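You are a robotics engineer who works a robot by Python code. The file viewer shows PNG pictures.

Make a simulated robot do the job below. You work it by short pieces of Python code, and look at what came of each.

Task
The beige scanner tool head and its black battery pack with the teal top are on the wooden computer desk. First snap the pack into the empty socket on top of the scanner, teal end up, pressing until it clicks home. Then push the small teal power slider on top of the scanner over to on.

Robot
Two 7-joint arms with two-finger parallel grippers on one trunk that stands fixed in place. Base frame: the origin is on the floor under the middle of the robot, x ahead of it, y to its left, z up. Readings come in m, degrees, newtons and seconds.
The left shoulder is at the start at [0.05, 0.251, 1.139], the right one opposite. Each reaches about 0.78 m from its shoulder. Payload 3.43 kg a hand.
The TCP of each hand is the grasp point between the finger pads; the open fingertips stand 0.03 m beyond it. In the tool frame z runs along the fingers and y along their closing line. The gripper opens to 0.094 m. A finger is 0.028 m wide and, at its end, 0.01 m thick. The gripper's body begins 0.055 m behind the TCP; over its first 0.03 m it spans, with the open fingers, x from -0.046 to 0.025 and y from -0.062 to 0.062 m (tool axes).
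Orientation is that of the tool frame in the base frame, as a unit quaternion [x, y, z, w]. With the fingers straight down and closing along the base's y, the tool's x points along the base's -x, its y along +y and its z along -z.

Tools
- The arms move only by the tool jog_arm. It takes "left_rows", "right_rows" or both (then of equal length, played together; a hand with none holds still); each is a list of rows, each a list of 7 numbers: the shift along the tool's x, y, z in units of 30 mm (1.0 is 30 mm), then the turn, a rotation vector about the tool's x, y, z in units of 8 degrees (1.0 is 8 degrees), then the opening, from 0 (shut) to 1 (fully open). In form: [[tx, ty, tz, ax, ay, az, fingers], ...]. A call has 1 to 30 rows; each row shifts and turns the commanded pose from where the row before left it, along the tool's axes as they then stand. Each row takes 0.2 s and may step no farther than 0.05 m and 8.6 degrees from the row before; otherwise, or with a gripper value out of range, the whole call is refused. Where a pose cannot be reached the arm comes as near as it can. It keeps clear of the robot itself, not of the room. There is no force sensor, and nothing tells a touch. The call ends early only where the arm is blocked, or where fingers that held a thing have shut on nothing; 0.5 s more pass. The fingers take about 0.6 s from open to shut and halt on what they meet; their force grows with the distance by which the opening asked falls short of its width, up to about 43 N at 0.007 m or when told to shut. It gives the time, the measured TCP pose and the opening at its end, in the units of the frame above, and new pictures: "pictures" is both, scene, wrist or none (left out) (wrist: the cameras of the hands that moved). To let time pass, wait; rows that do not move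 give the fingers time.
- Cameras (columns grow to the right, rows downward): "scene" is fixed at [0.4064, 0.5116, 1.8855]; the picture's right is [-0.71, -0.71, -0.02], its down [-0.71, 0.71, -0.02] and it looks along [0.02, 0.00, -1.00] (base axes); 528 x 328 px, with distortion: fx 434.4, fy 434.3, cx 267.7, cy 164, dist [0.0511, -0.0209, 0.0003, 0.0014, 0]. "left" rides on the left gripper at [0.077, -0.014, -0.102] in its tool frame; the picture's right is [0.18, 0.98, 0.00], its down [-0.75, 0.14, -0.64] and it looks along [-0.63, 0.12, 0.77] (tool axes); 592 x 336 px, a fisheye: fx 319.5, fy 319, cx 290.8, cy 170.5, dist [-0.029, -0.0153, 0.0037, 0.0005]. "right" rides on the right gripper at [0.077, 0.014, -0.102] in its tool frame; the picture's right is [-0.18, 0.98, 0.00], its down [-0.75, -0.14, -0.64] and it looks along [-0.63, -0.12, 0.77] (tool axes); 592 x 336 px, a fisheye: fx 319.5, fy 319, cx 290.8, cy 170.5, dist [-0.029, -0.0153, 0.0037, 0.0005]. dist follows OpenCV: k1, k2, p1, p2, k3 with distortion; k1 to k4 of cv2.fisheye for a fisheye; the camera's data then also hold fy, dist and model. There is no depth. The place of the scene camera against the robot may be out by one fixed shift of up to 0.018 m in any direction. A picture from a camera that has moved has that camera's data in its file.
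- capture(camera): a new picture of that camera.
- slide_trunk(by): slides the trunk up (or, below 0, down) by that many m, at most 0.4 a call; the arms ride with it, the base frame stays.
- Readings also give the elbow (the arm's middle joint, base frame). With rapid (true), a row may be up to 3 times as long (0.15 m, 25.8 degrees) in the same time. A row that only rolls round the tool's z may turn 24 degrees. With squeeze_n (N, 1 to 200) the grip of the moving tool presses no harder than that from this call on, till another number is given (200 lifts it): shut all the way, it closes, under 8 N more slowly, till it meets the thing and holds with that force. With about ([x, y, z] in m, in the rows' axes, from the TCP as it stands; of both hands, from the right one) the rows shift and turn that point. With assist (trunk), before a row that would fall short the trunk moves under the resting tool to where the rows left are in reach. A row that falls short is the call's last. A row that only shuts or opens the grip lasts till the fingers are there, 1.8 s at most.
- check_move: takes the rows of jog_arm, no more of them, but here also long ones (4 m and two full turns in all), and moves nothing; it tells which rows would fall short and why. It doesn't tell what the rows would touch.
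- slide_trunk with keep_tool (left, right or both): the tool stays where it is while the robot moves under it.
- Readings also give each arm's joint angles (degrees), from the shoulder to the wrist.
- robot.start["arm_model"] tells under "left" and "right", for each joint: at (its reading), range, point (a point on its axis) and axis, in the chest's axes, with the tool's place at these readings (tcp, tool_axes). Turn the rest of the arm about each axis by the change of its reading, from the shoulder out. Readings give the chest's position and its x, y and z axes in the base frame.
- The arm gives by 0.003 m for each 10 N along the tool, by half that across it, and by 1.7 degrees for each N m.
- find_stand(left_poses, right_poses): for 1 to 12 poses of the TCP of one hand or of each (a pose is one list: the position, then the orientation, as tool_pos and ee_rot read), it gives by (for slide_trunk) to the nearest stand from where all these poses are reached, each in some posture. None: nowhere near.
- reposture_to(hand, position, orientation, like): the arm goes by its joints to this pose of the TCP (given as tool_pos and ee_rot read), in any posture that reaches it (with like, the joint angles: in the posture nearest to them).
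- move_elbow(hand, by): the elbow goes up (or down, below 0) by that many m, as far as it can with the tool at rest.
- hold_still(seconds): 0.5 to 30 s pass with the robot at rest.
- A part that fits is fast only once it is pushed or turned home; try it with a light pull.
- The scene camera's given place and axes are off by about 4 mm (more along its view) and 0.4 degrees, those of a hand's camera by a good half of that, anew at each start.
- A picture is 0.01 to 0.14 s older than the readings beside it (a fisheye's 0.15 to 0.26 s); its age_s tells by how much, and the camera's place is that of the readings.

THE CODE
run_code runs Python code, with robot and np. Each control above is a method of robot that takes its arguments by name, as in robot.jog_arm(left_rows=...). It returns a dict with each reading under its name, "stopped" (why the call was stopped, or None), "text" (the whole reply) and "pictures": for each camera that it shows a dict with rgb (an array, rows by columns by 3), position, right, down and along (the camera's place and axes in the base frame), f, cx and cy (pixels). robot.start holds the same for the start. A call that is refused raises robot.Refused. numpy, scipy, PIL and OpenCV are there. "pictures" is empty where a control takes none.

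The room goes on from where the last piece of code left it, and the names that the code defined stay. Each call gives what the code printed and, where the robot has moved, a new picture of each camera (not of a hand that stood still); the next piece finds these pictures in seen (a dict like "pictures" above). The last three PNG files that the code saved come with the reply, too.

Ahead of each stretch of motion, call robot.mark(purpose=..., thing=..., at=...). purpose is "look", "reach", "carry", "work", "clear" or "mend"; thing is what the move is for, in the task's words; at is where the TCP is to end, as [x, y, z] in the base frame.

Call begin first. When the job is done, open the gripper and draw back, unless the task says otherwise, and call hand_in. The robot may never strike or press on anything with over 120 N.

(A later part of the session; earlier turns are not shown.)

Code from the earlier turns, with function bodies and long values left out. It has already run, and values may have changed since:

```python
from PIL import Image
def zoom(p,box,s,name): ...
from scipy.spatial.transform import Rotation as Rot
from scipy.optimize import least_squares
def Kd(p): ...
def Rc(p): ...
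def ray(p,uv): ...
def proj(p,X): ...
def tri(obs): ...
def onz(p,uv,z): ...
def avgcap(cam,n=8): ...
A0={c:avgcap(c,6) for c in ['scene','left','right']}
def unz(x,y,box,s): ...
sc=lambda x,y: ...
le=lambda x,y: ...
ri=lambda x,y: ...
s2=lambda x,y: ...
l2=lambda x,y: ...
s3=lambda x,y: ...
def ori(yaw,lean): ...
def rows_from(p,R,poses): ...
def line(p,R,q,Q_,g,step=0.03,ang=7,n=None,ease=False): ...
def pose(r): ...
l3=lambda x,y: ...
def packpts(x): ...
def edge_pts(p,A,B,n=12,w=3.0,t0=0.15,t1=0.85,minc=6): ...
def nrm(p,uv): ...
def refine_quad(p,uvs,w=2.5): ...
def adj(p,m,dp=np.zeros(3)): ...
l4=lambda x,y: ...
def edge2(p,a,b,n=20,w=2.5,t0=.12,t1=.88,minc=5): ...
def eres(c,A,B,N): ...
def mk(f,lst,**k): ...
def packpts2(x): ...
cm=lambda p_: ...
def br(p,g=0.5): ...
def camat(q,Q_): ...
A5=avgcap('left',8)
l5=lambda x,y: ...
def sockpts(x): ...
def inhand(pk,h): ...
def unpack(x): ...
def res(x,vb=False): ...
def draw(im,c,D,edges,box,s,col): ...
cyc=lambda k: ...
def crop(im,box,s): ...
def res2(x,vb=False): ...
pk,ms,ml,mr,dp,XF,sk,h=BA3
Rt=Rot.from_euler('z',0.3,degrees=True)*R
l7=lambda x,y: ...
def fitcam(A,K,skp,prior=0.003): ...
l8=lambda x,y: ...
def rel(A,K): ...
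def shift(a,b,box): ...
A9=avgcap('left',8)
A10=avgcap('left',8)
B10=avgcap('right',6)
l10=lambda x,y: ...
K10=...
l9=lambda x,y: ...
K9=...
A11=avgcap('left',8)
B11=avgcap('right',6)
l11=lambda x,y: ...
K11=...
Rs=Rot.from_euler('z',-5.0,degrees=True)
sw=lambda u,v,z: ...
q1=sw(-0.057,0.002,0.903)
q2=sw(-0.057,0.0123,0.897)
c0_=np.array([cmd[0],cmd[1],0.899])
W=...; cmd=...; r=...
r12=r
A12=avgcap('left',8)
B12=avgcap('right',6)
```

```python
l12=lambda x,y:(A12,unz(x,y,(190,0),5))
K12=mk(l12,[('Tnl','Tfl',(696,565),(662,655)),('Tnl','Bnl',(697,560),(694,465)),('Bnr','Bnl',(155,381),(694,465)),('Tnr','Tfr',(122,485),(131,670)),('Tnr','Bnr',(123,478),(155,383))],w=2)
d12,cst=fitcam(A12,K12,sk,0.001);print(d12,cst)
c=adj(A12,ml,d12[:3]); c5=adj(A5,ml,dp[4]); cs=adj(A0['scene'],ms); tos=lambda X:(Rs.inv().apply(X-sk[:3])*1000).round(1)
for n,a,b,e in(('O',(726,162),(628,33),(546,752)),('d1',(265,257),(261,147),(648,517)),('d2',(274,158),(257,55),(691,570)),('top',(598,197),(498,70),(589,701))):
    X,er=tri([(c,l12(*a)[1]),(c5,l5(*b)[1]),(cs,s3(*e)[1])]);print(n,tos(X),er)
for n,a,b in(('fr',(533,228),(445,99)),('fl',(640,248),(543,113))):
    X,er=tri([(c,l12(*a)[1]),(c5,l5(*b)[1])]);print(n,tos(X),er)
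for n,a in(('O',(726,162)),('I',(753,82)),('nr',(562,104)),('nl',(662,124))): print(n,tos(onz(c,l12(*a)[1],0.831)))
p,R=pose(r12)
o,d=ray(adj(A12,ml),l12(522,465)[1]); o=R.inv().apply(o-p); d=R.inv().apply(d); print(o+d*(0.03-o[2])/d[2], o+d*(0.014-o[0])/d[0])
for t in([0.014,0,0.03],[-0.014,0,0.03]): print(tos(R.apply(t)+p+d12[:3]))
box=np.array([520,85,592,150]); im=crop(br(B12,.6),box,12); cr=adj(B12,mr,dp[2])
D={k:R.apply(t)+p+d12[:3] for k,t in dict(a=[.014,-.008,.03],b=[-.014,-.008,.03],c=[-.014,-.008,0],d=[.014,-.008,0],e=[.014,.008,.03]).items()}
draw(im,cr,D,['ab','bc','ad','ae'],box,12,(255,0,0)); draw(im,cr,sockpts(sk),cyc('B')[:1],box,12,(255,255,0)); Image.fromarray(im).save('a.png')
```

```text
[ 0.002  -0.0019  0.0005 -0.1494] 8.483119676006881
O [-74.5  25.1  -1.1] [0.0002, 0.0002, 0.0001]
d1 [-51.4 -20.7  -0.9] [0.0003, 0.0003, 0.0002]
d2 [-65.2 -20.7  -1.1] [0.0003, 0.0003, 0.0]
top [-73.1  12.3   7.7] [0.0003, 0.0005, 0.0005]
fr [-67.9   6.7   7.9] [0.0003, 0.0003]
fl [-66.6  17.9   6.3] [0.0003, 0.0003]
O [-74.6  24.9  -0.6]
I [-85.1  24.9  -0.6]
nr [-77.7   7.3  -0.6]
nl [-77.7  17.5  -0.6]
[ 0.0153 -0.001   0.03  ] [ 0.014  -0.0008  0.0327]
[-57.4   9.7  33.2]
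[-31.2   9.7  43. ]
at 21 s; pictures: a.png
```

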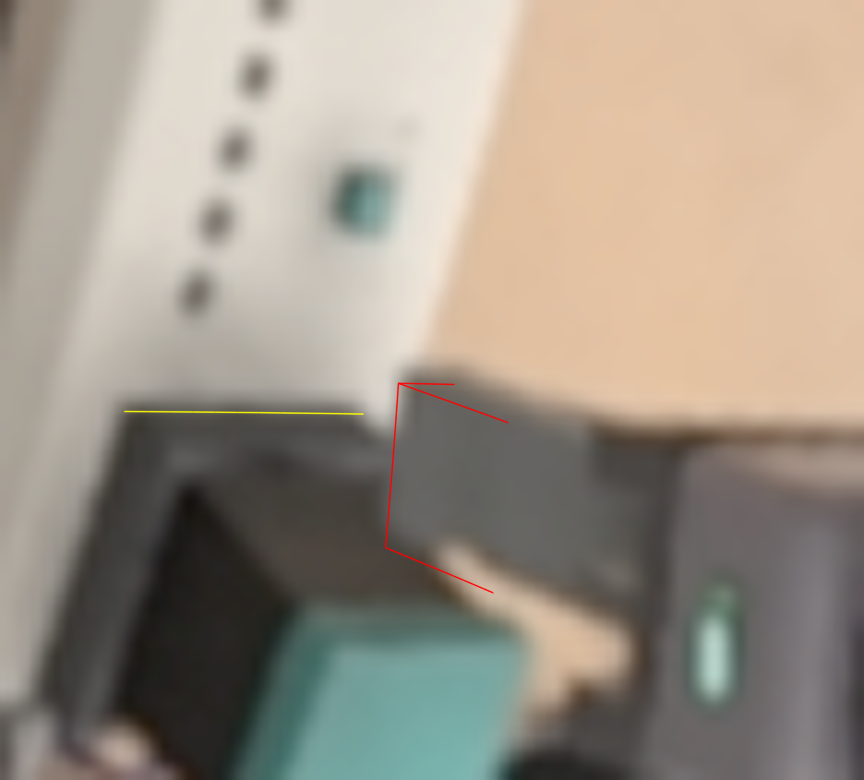

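```python
dl=Rs.apply([-0.0027,0.0024,0])
W=[(cmd+dl*f+[0,0,-dz],Rt,0) for f,dz in ((0.5,0.007),(1,0.016),(1,0.023),(1,0.027),(1,0.030))]
r=robot.jog_arm(left_rows=rows_from(cmd,Rt,W)); cmd=W[-1][0]; r13=r
print(cmd,r['left_tool_pos'],r['left_ee_rot'],r['left_grip_width'],r['stopped'],r['chest position'])
A13=avgcap('left',8); B13=avgcap('right',6)
zoom(br(A13,.7),(190,0,400,170),5,'c.png'); zoom(br(B13,.6),(520,85,592,150),12,'b.png')
```

```text
[0.5628 0.4969 0.867 ] [0.5621, 0.4971, 0.8659] [0.044, 0.983, -0.008, 0.177] 0.0002 None [-0.0009, 0.0, 1.1394]
at 22 s; pictures: scene, left, c.png, b.png
```

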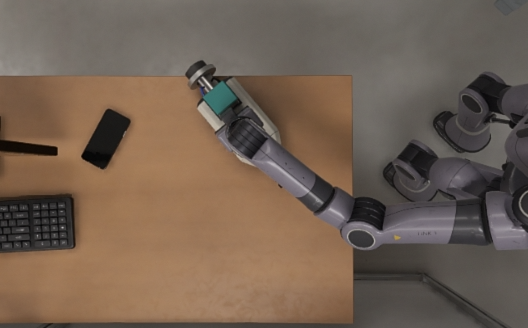

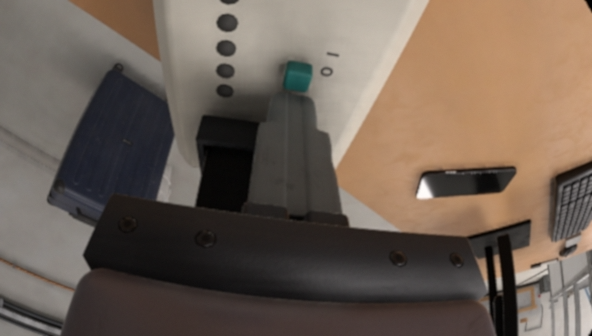

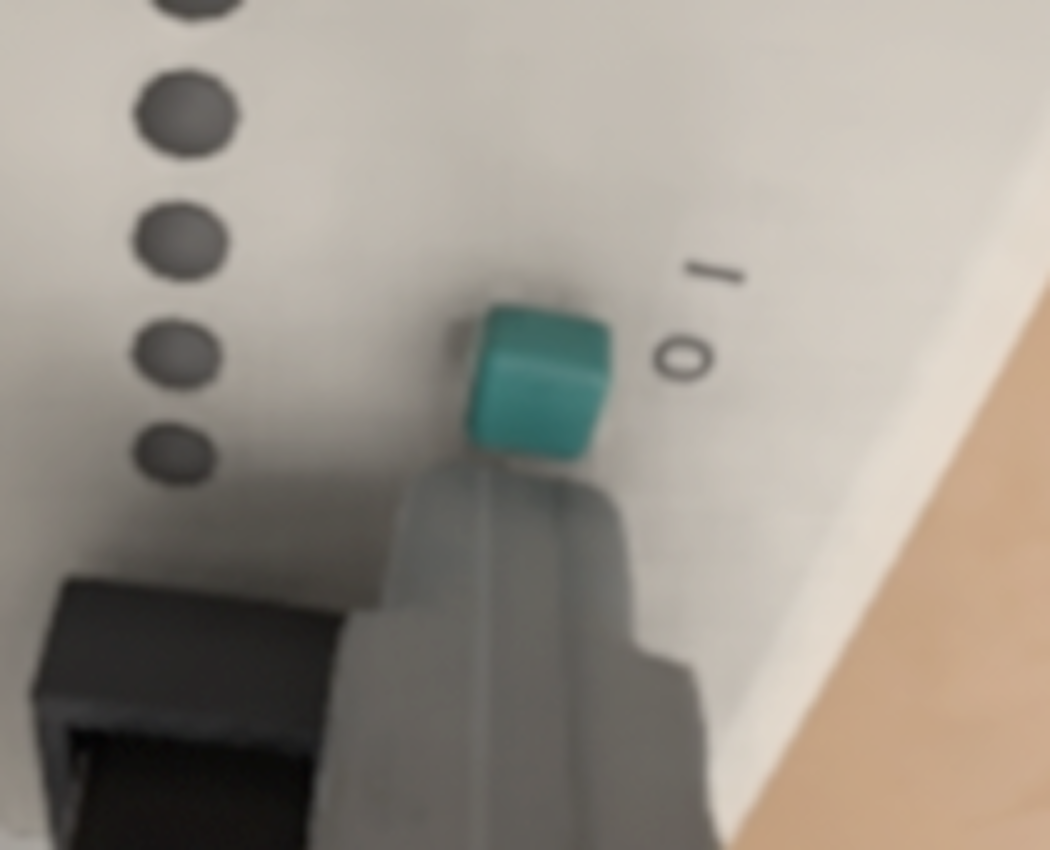

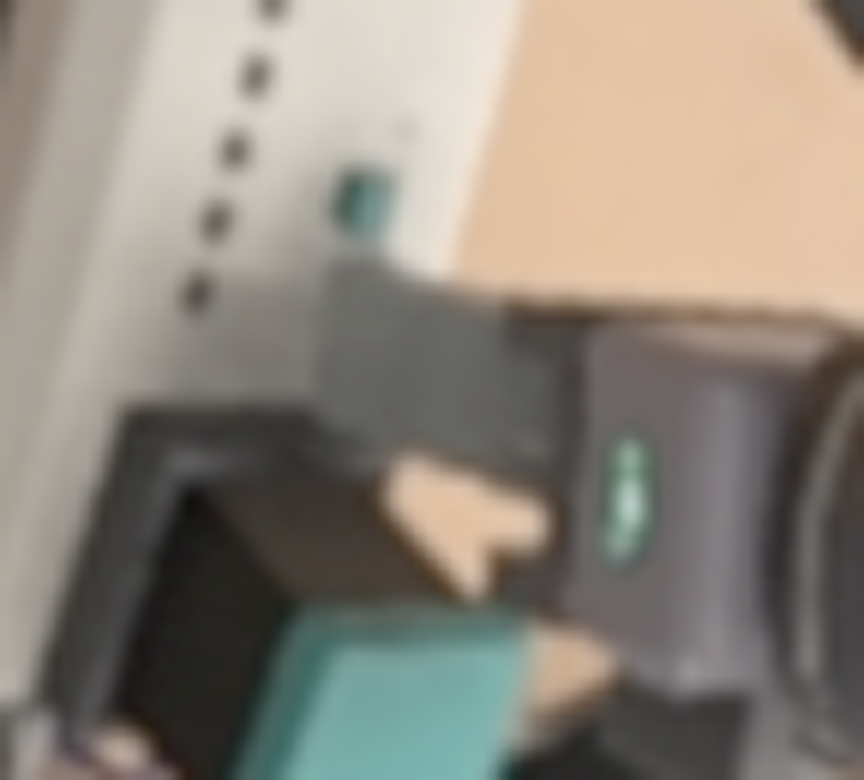

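```python
c12=adj(A12,ml,d12[:3])
LM=np.array([onz(c12,l12(*a)[1],0.8306) for a in((726,162),(753,82),(265,257),(274,158),(286,50),(155,381))])
def locate(A,uvs,idx):
    uv=np.array([unz(*a,(190,0),5) for a in uvs])
    def cam(d): return adj(A,ml+np.r_[0,0,0,d[3:]],d[:3])
    s=least_squares(lambda d:np.r_[(proj(cam(d),LM[idx])-uv).ravel()/.3,d[:3]/.002,d[3:]/.3],np.zeros(6),x_scale='jac'); print(s.x,s.cost); return cam(s.x)
c13=locate(A13,((683,358),(715,271),(174,454),(177,353),(181,241),(66,575)),list(range(6)))
p,R=pose(r12); cc=adj(A12,ml); tipC=[Rc(cc).T@(R.apply(t)+p-cc['position']) for t in([0.0153,-0.001,0.03],[0.014,-0.0008,0.0327])]
for t in tipC: print(tos(Rc(c13)@t+c13['position']))
print(tos(onz(c13,unz(525,457,(190,0),5),sk[2]+0.0077)),tos(onz(c13,unz(552,308,(190,0),5),0.8306)))
```

```text
[ 0.0013 -0.0013  0.0018 -0.1204  0.0142 -0.0068] 2.2279941102091234
[-61.4  12.9   3.6]
[-59.3  13.    1.5]
[-66.8  12.3   7.7] [-77.3  12.3  -1. ]
at 22 s; pictures: none, as the robot has not moved
```

```python
u=Rs.apply([-1,0,0]); q=cmd+u*0.016
robot.mark(purpose='work',thing='power slider',at=q.tolist())
W=line(cmd,Rt,q+[0,0,-0.0003],Rt,0,n=6)
r=robot.jog_arm(left_rows=rows_from(cmd,Rt,W)); cmd=W[-1][0]; r14=r
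print(cmd,r['left_tool_pos'],r['left_ee_rot'],r['left_grip_width'],r['stopped'],r['chest position'])
A14=avgcap('left',8); B14=avgcap('right',6)
zoom(br(A14,.7),(190,0,400,170),5,'c.png'); zoom(br(B14,.6),(520,65,592,150),11,'b.png')
```

```text
[0.5469 0.4983 0.8667] [0.5489, 0.4976, 0.8666] [0.044, 0.983, -0.008, 0.179] 0.0002 None [-0.0006, 0.0, 1.1394]
at 24 s; pictures: scene, left, c.png, b.png
```

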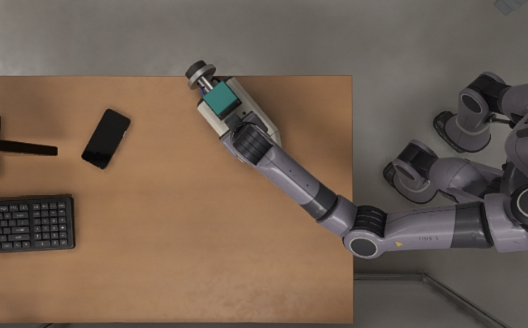

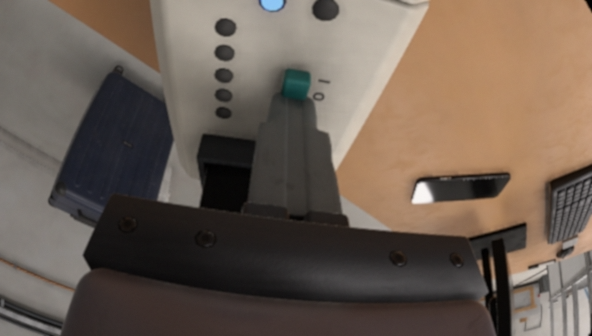

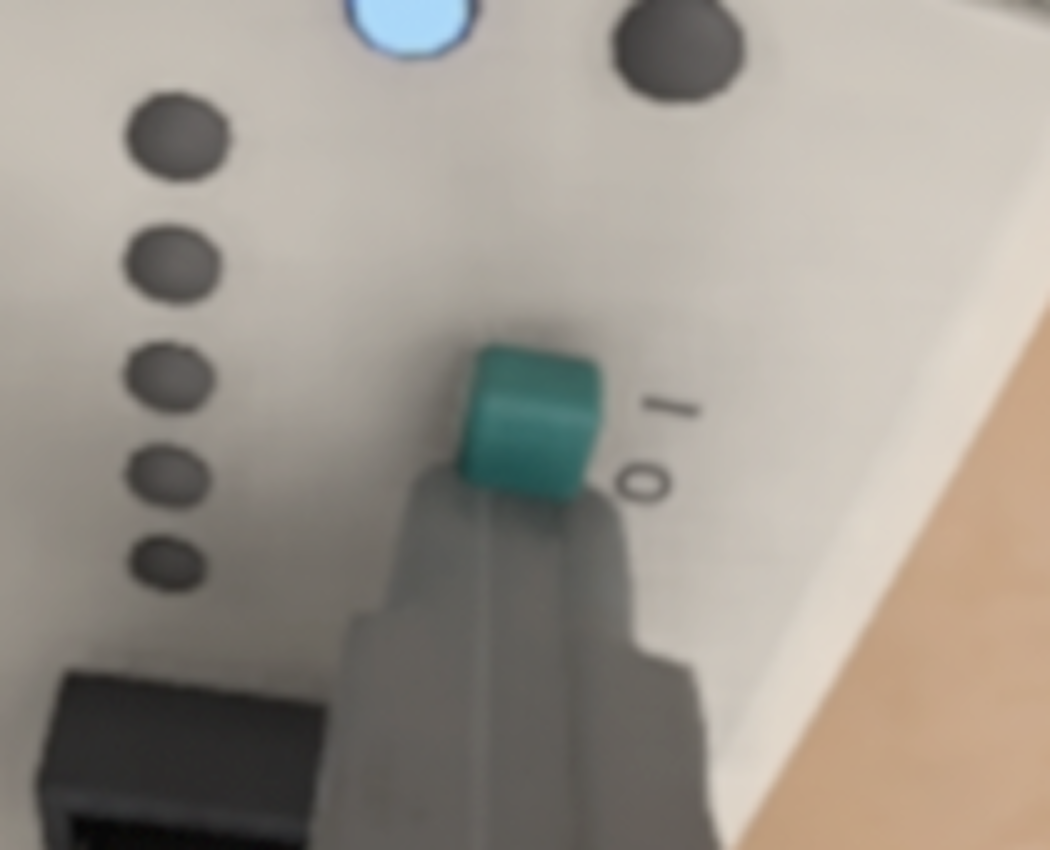

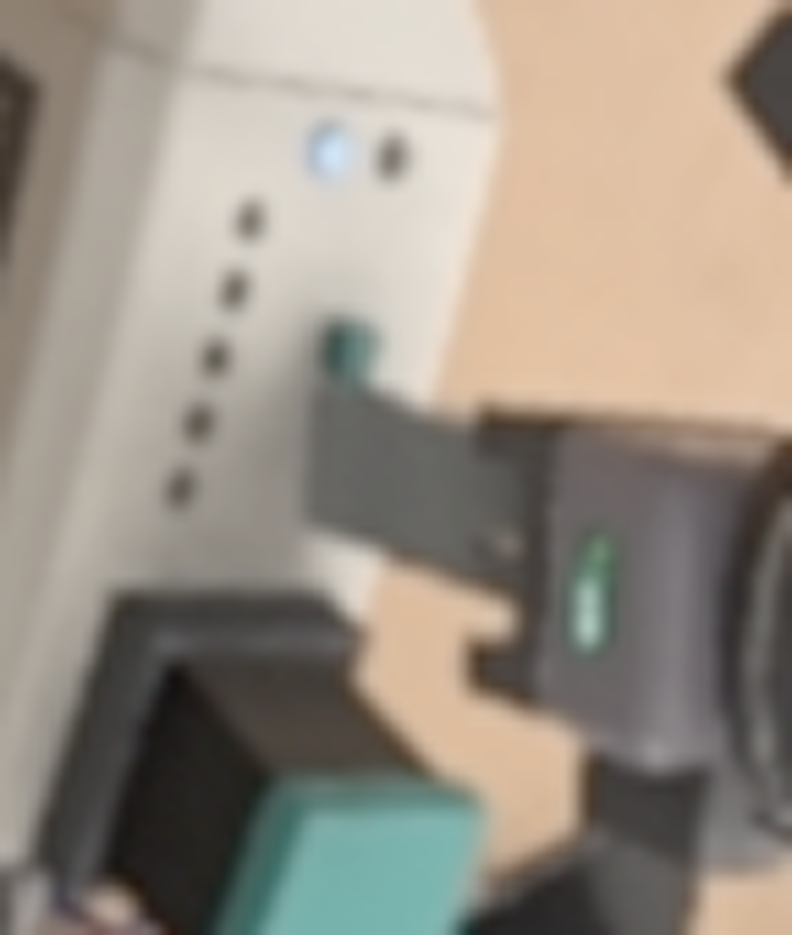

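```python
c14=locate(A14,((643,484),(671,407),(167,562),(168,476),(169,377),(66,670)),list(range(6)))
print(tos(onz(c14,unz(520,496,(190,0),5),sk[2]+0.0077)),tos(onz(c14,unz(542,350,(190,0),5),0.8306)))
```

```text
[ 0.002  -0.0011  0.0013  0.0216 -0.0301  0.0172] 4.235001830165144
[-78.9  12.7   7.7] [-89.   12.3  -1. ]
at 24 s; pictures: none, as the robot has not moved
```

```python
q=np.array([0.475,0.50,0.985])
robot.mark(purpose='clear',thing='power slider',at=q.tolist())
a=cmd-u*0.003+[0,0,0.006]; b=cmd-u*0.002+[0,0,0.022]
W=[(a,Rt,0),(b,Rt,0)]+line(b,Rt,q,Rt,1,n=5)
r=robot.jog_arm(left_rows=rows_from(cmd,Rt,W)); cmd=W[-1][0]
print(cmd,r['left_tool_pos'],r['left_grip_width'],r['stopped'])
A15=avgcap('left',6); B15=avgcap('right',6); S15=avgcap('scene',6)
zoom(br(A15,.8),(190,0,400,200),5,'c.png'); zoom(br(B15,.8),(470,0,592,180),6,'b.png')
print(shift(A0['scene'],S15,(180,55,220,74)),shift(A0['scene'],S15,(75,105,135,175)),shift(B12,B15,(535,140,560,168)),shift(B12,B15,(495,140,530,172)))
```

```text
[0.475 0.5   0.985] [0.4746, 0.4987, 0.9861] 0.0937 None
[0.2176 0.2298] [-0.019  -0.0122] [-0.282   0.2624] [0.0173 0.1537]
at 25 s; pictures: scene, left, c.png, b.png
```

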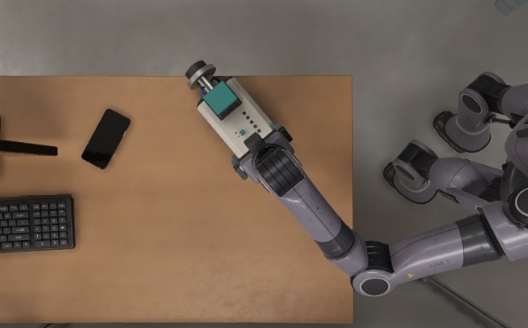

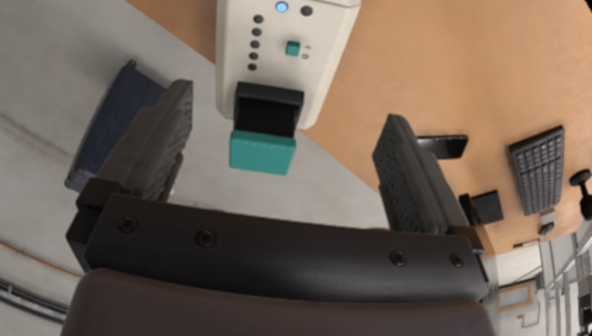

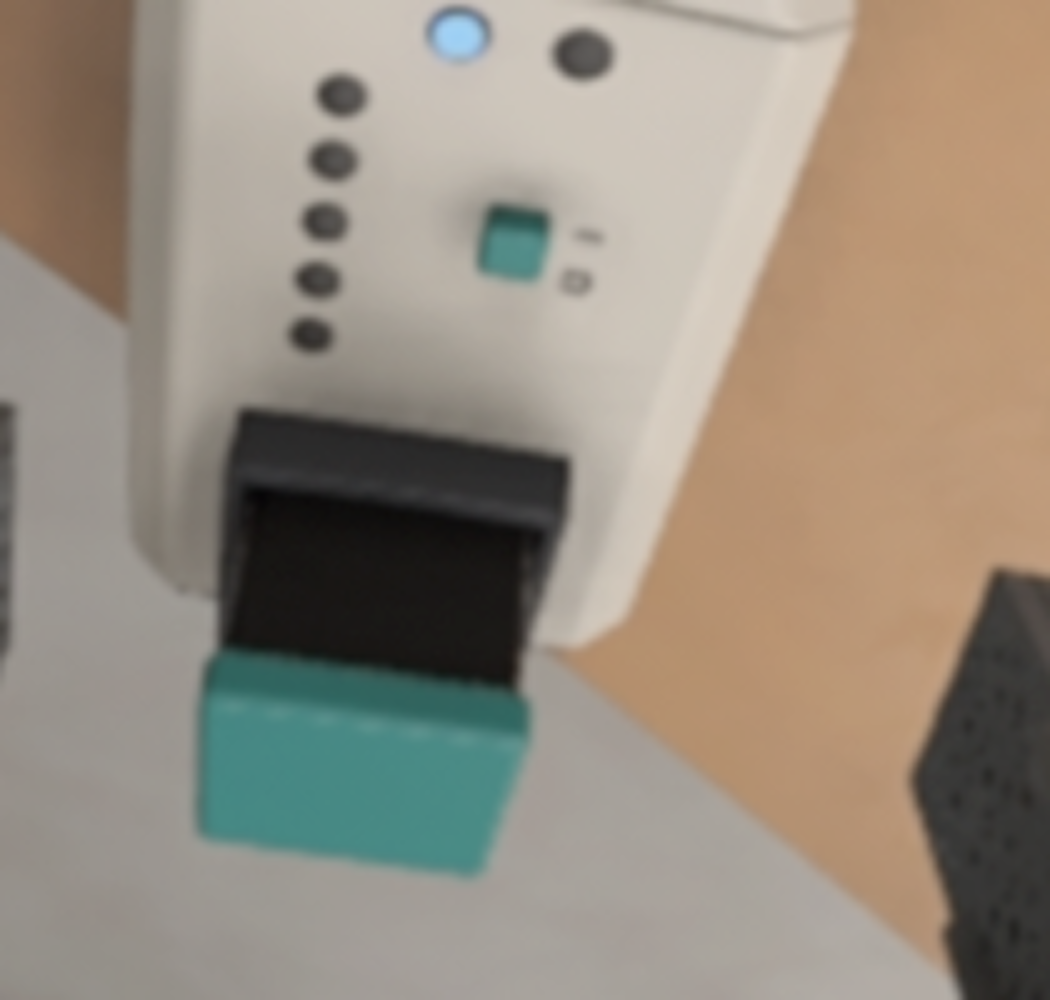

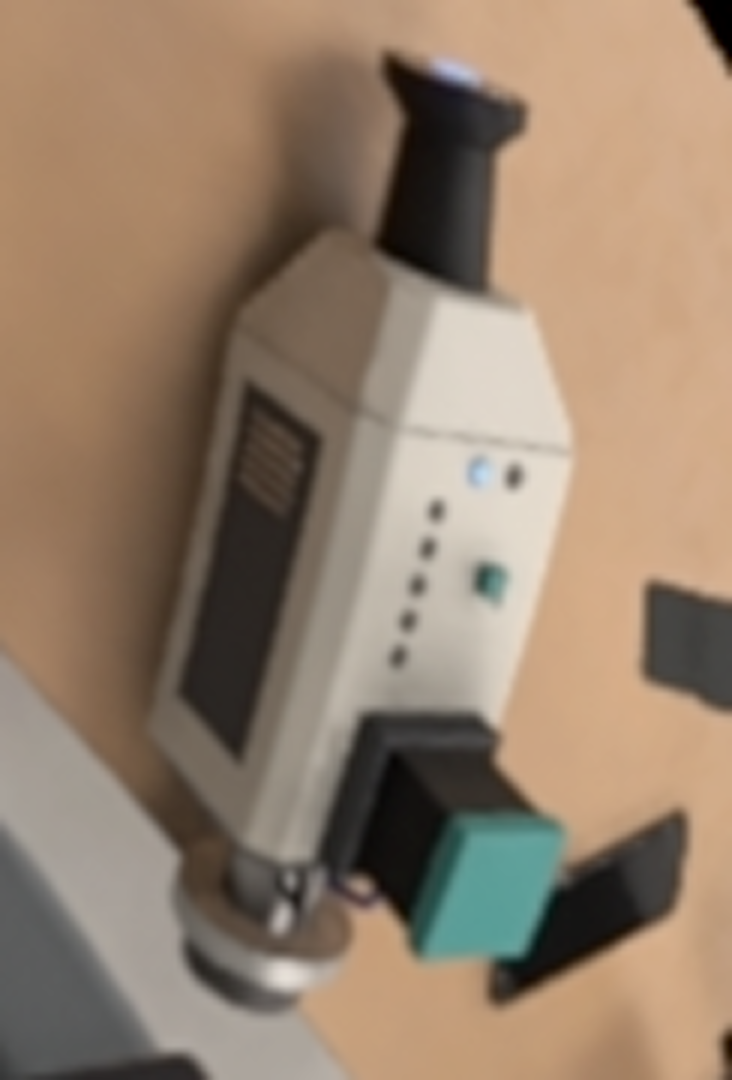

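Request:
hand_in()

```text
Handed in.
```

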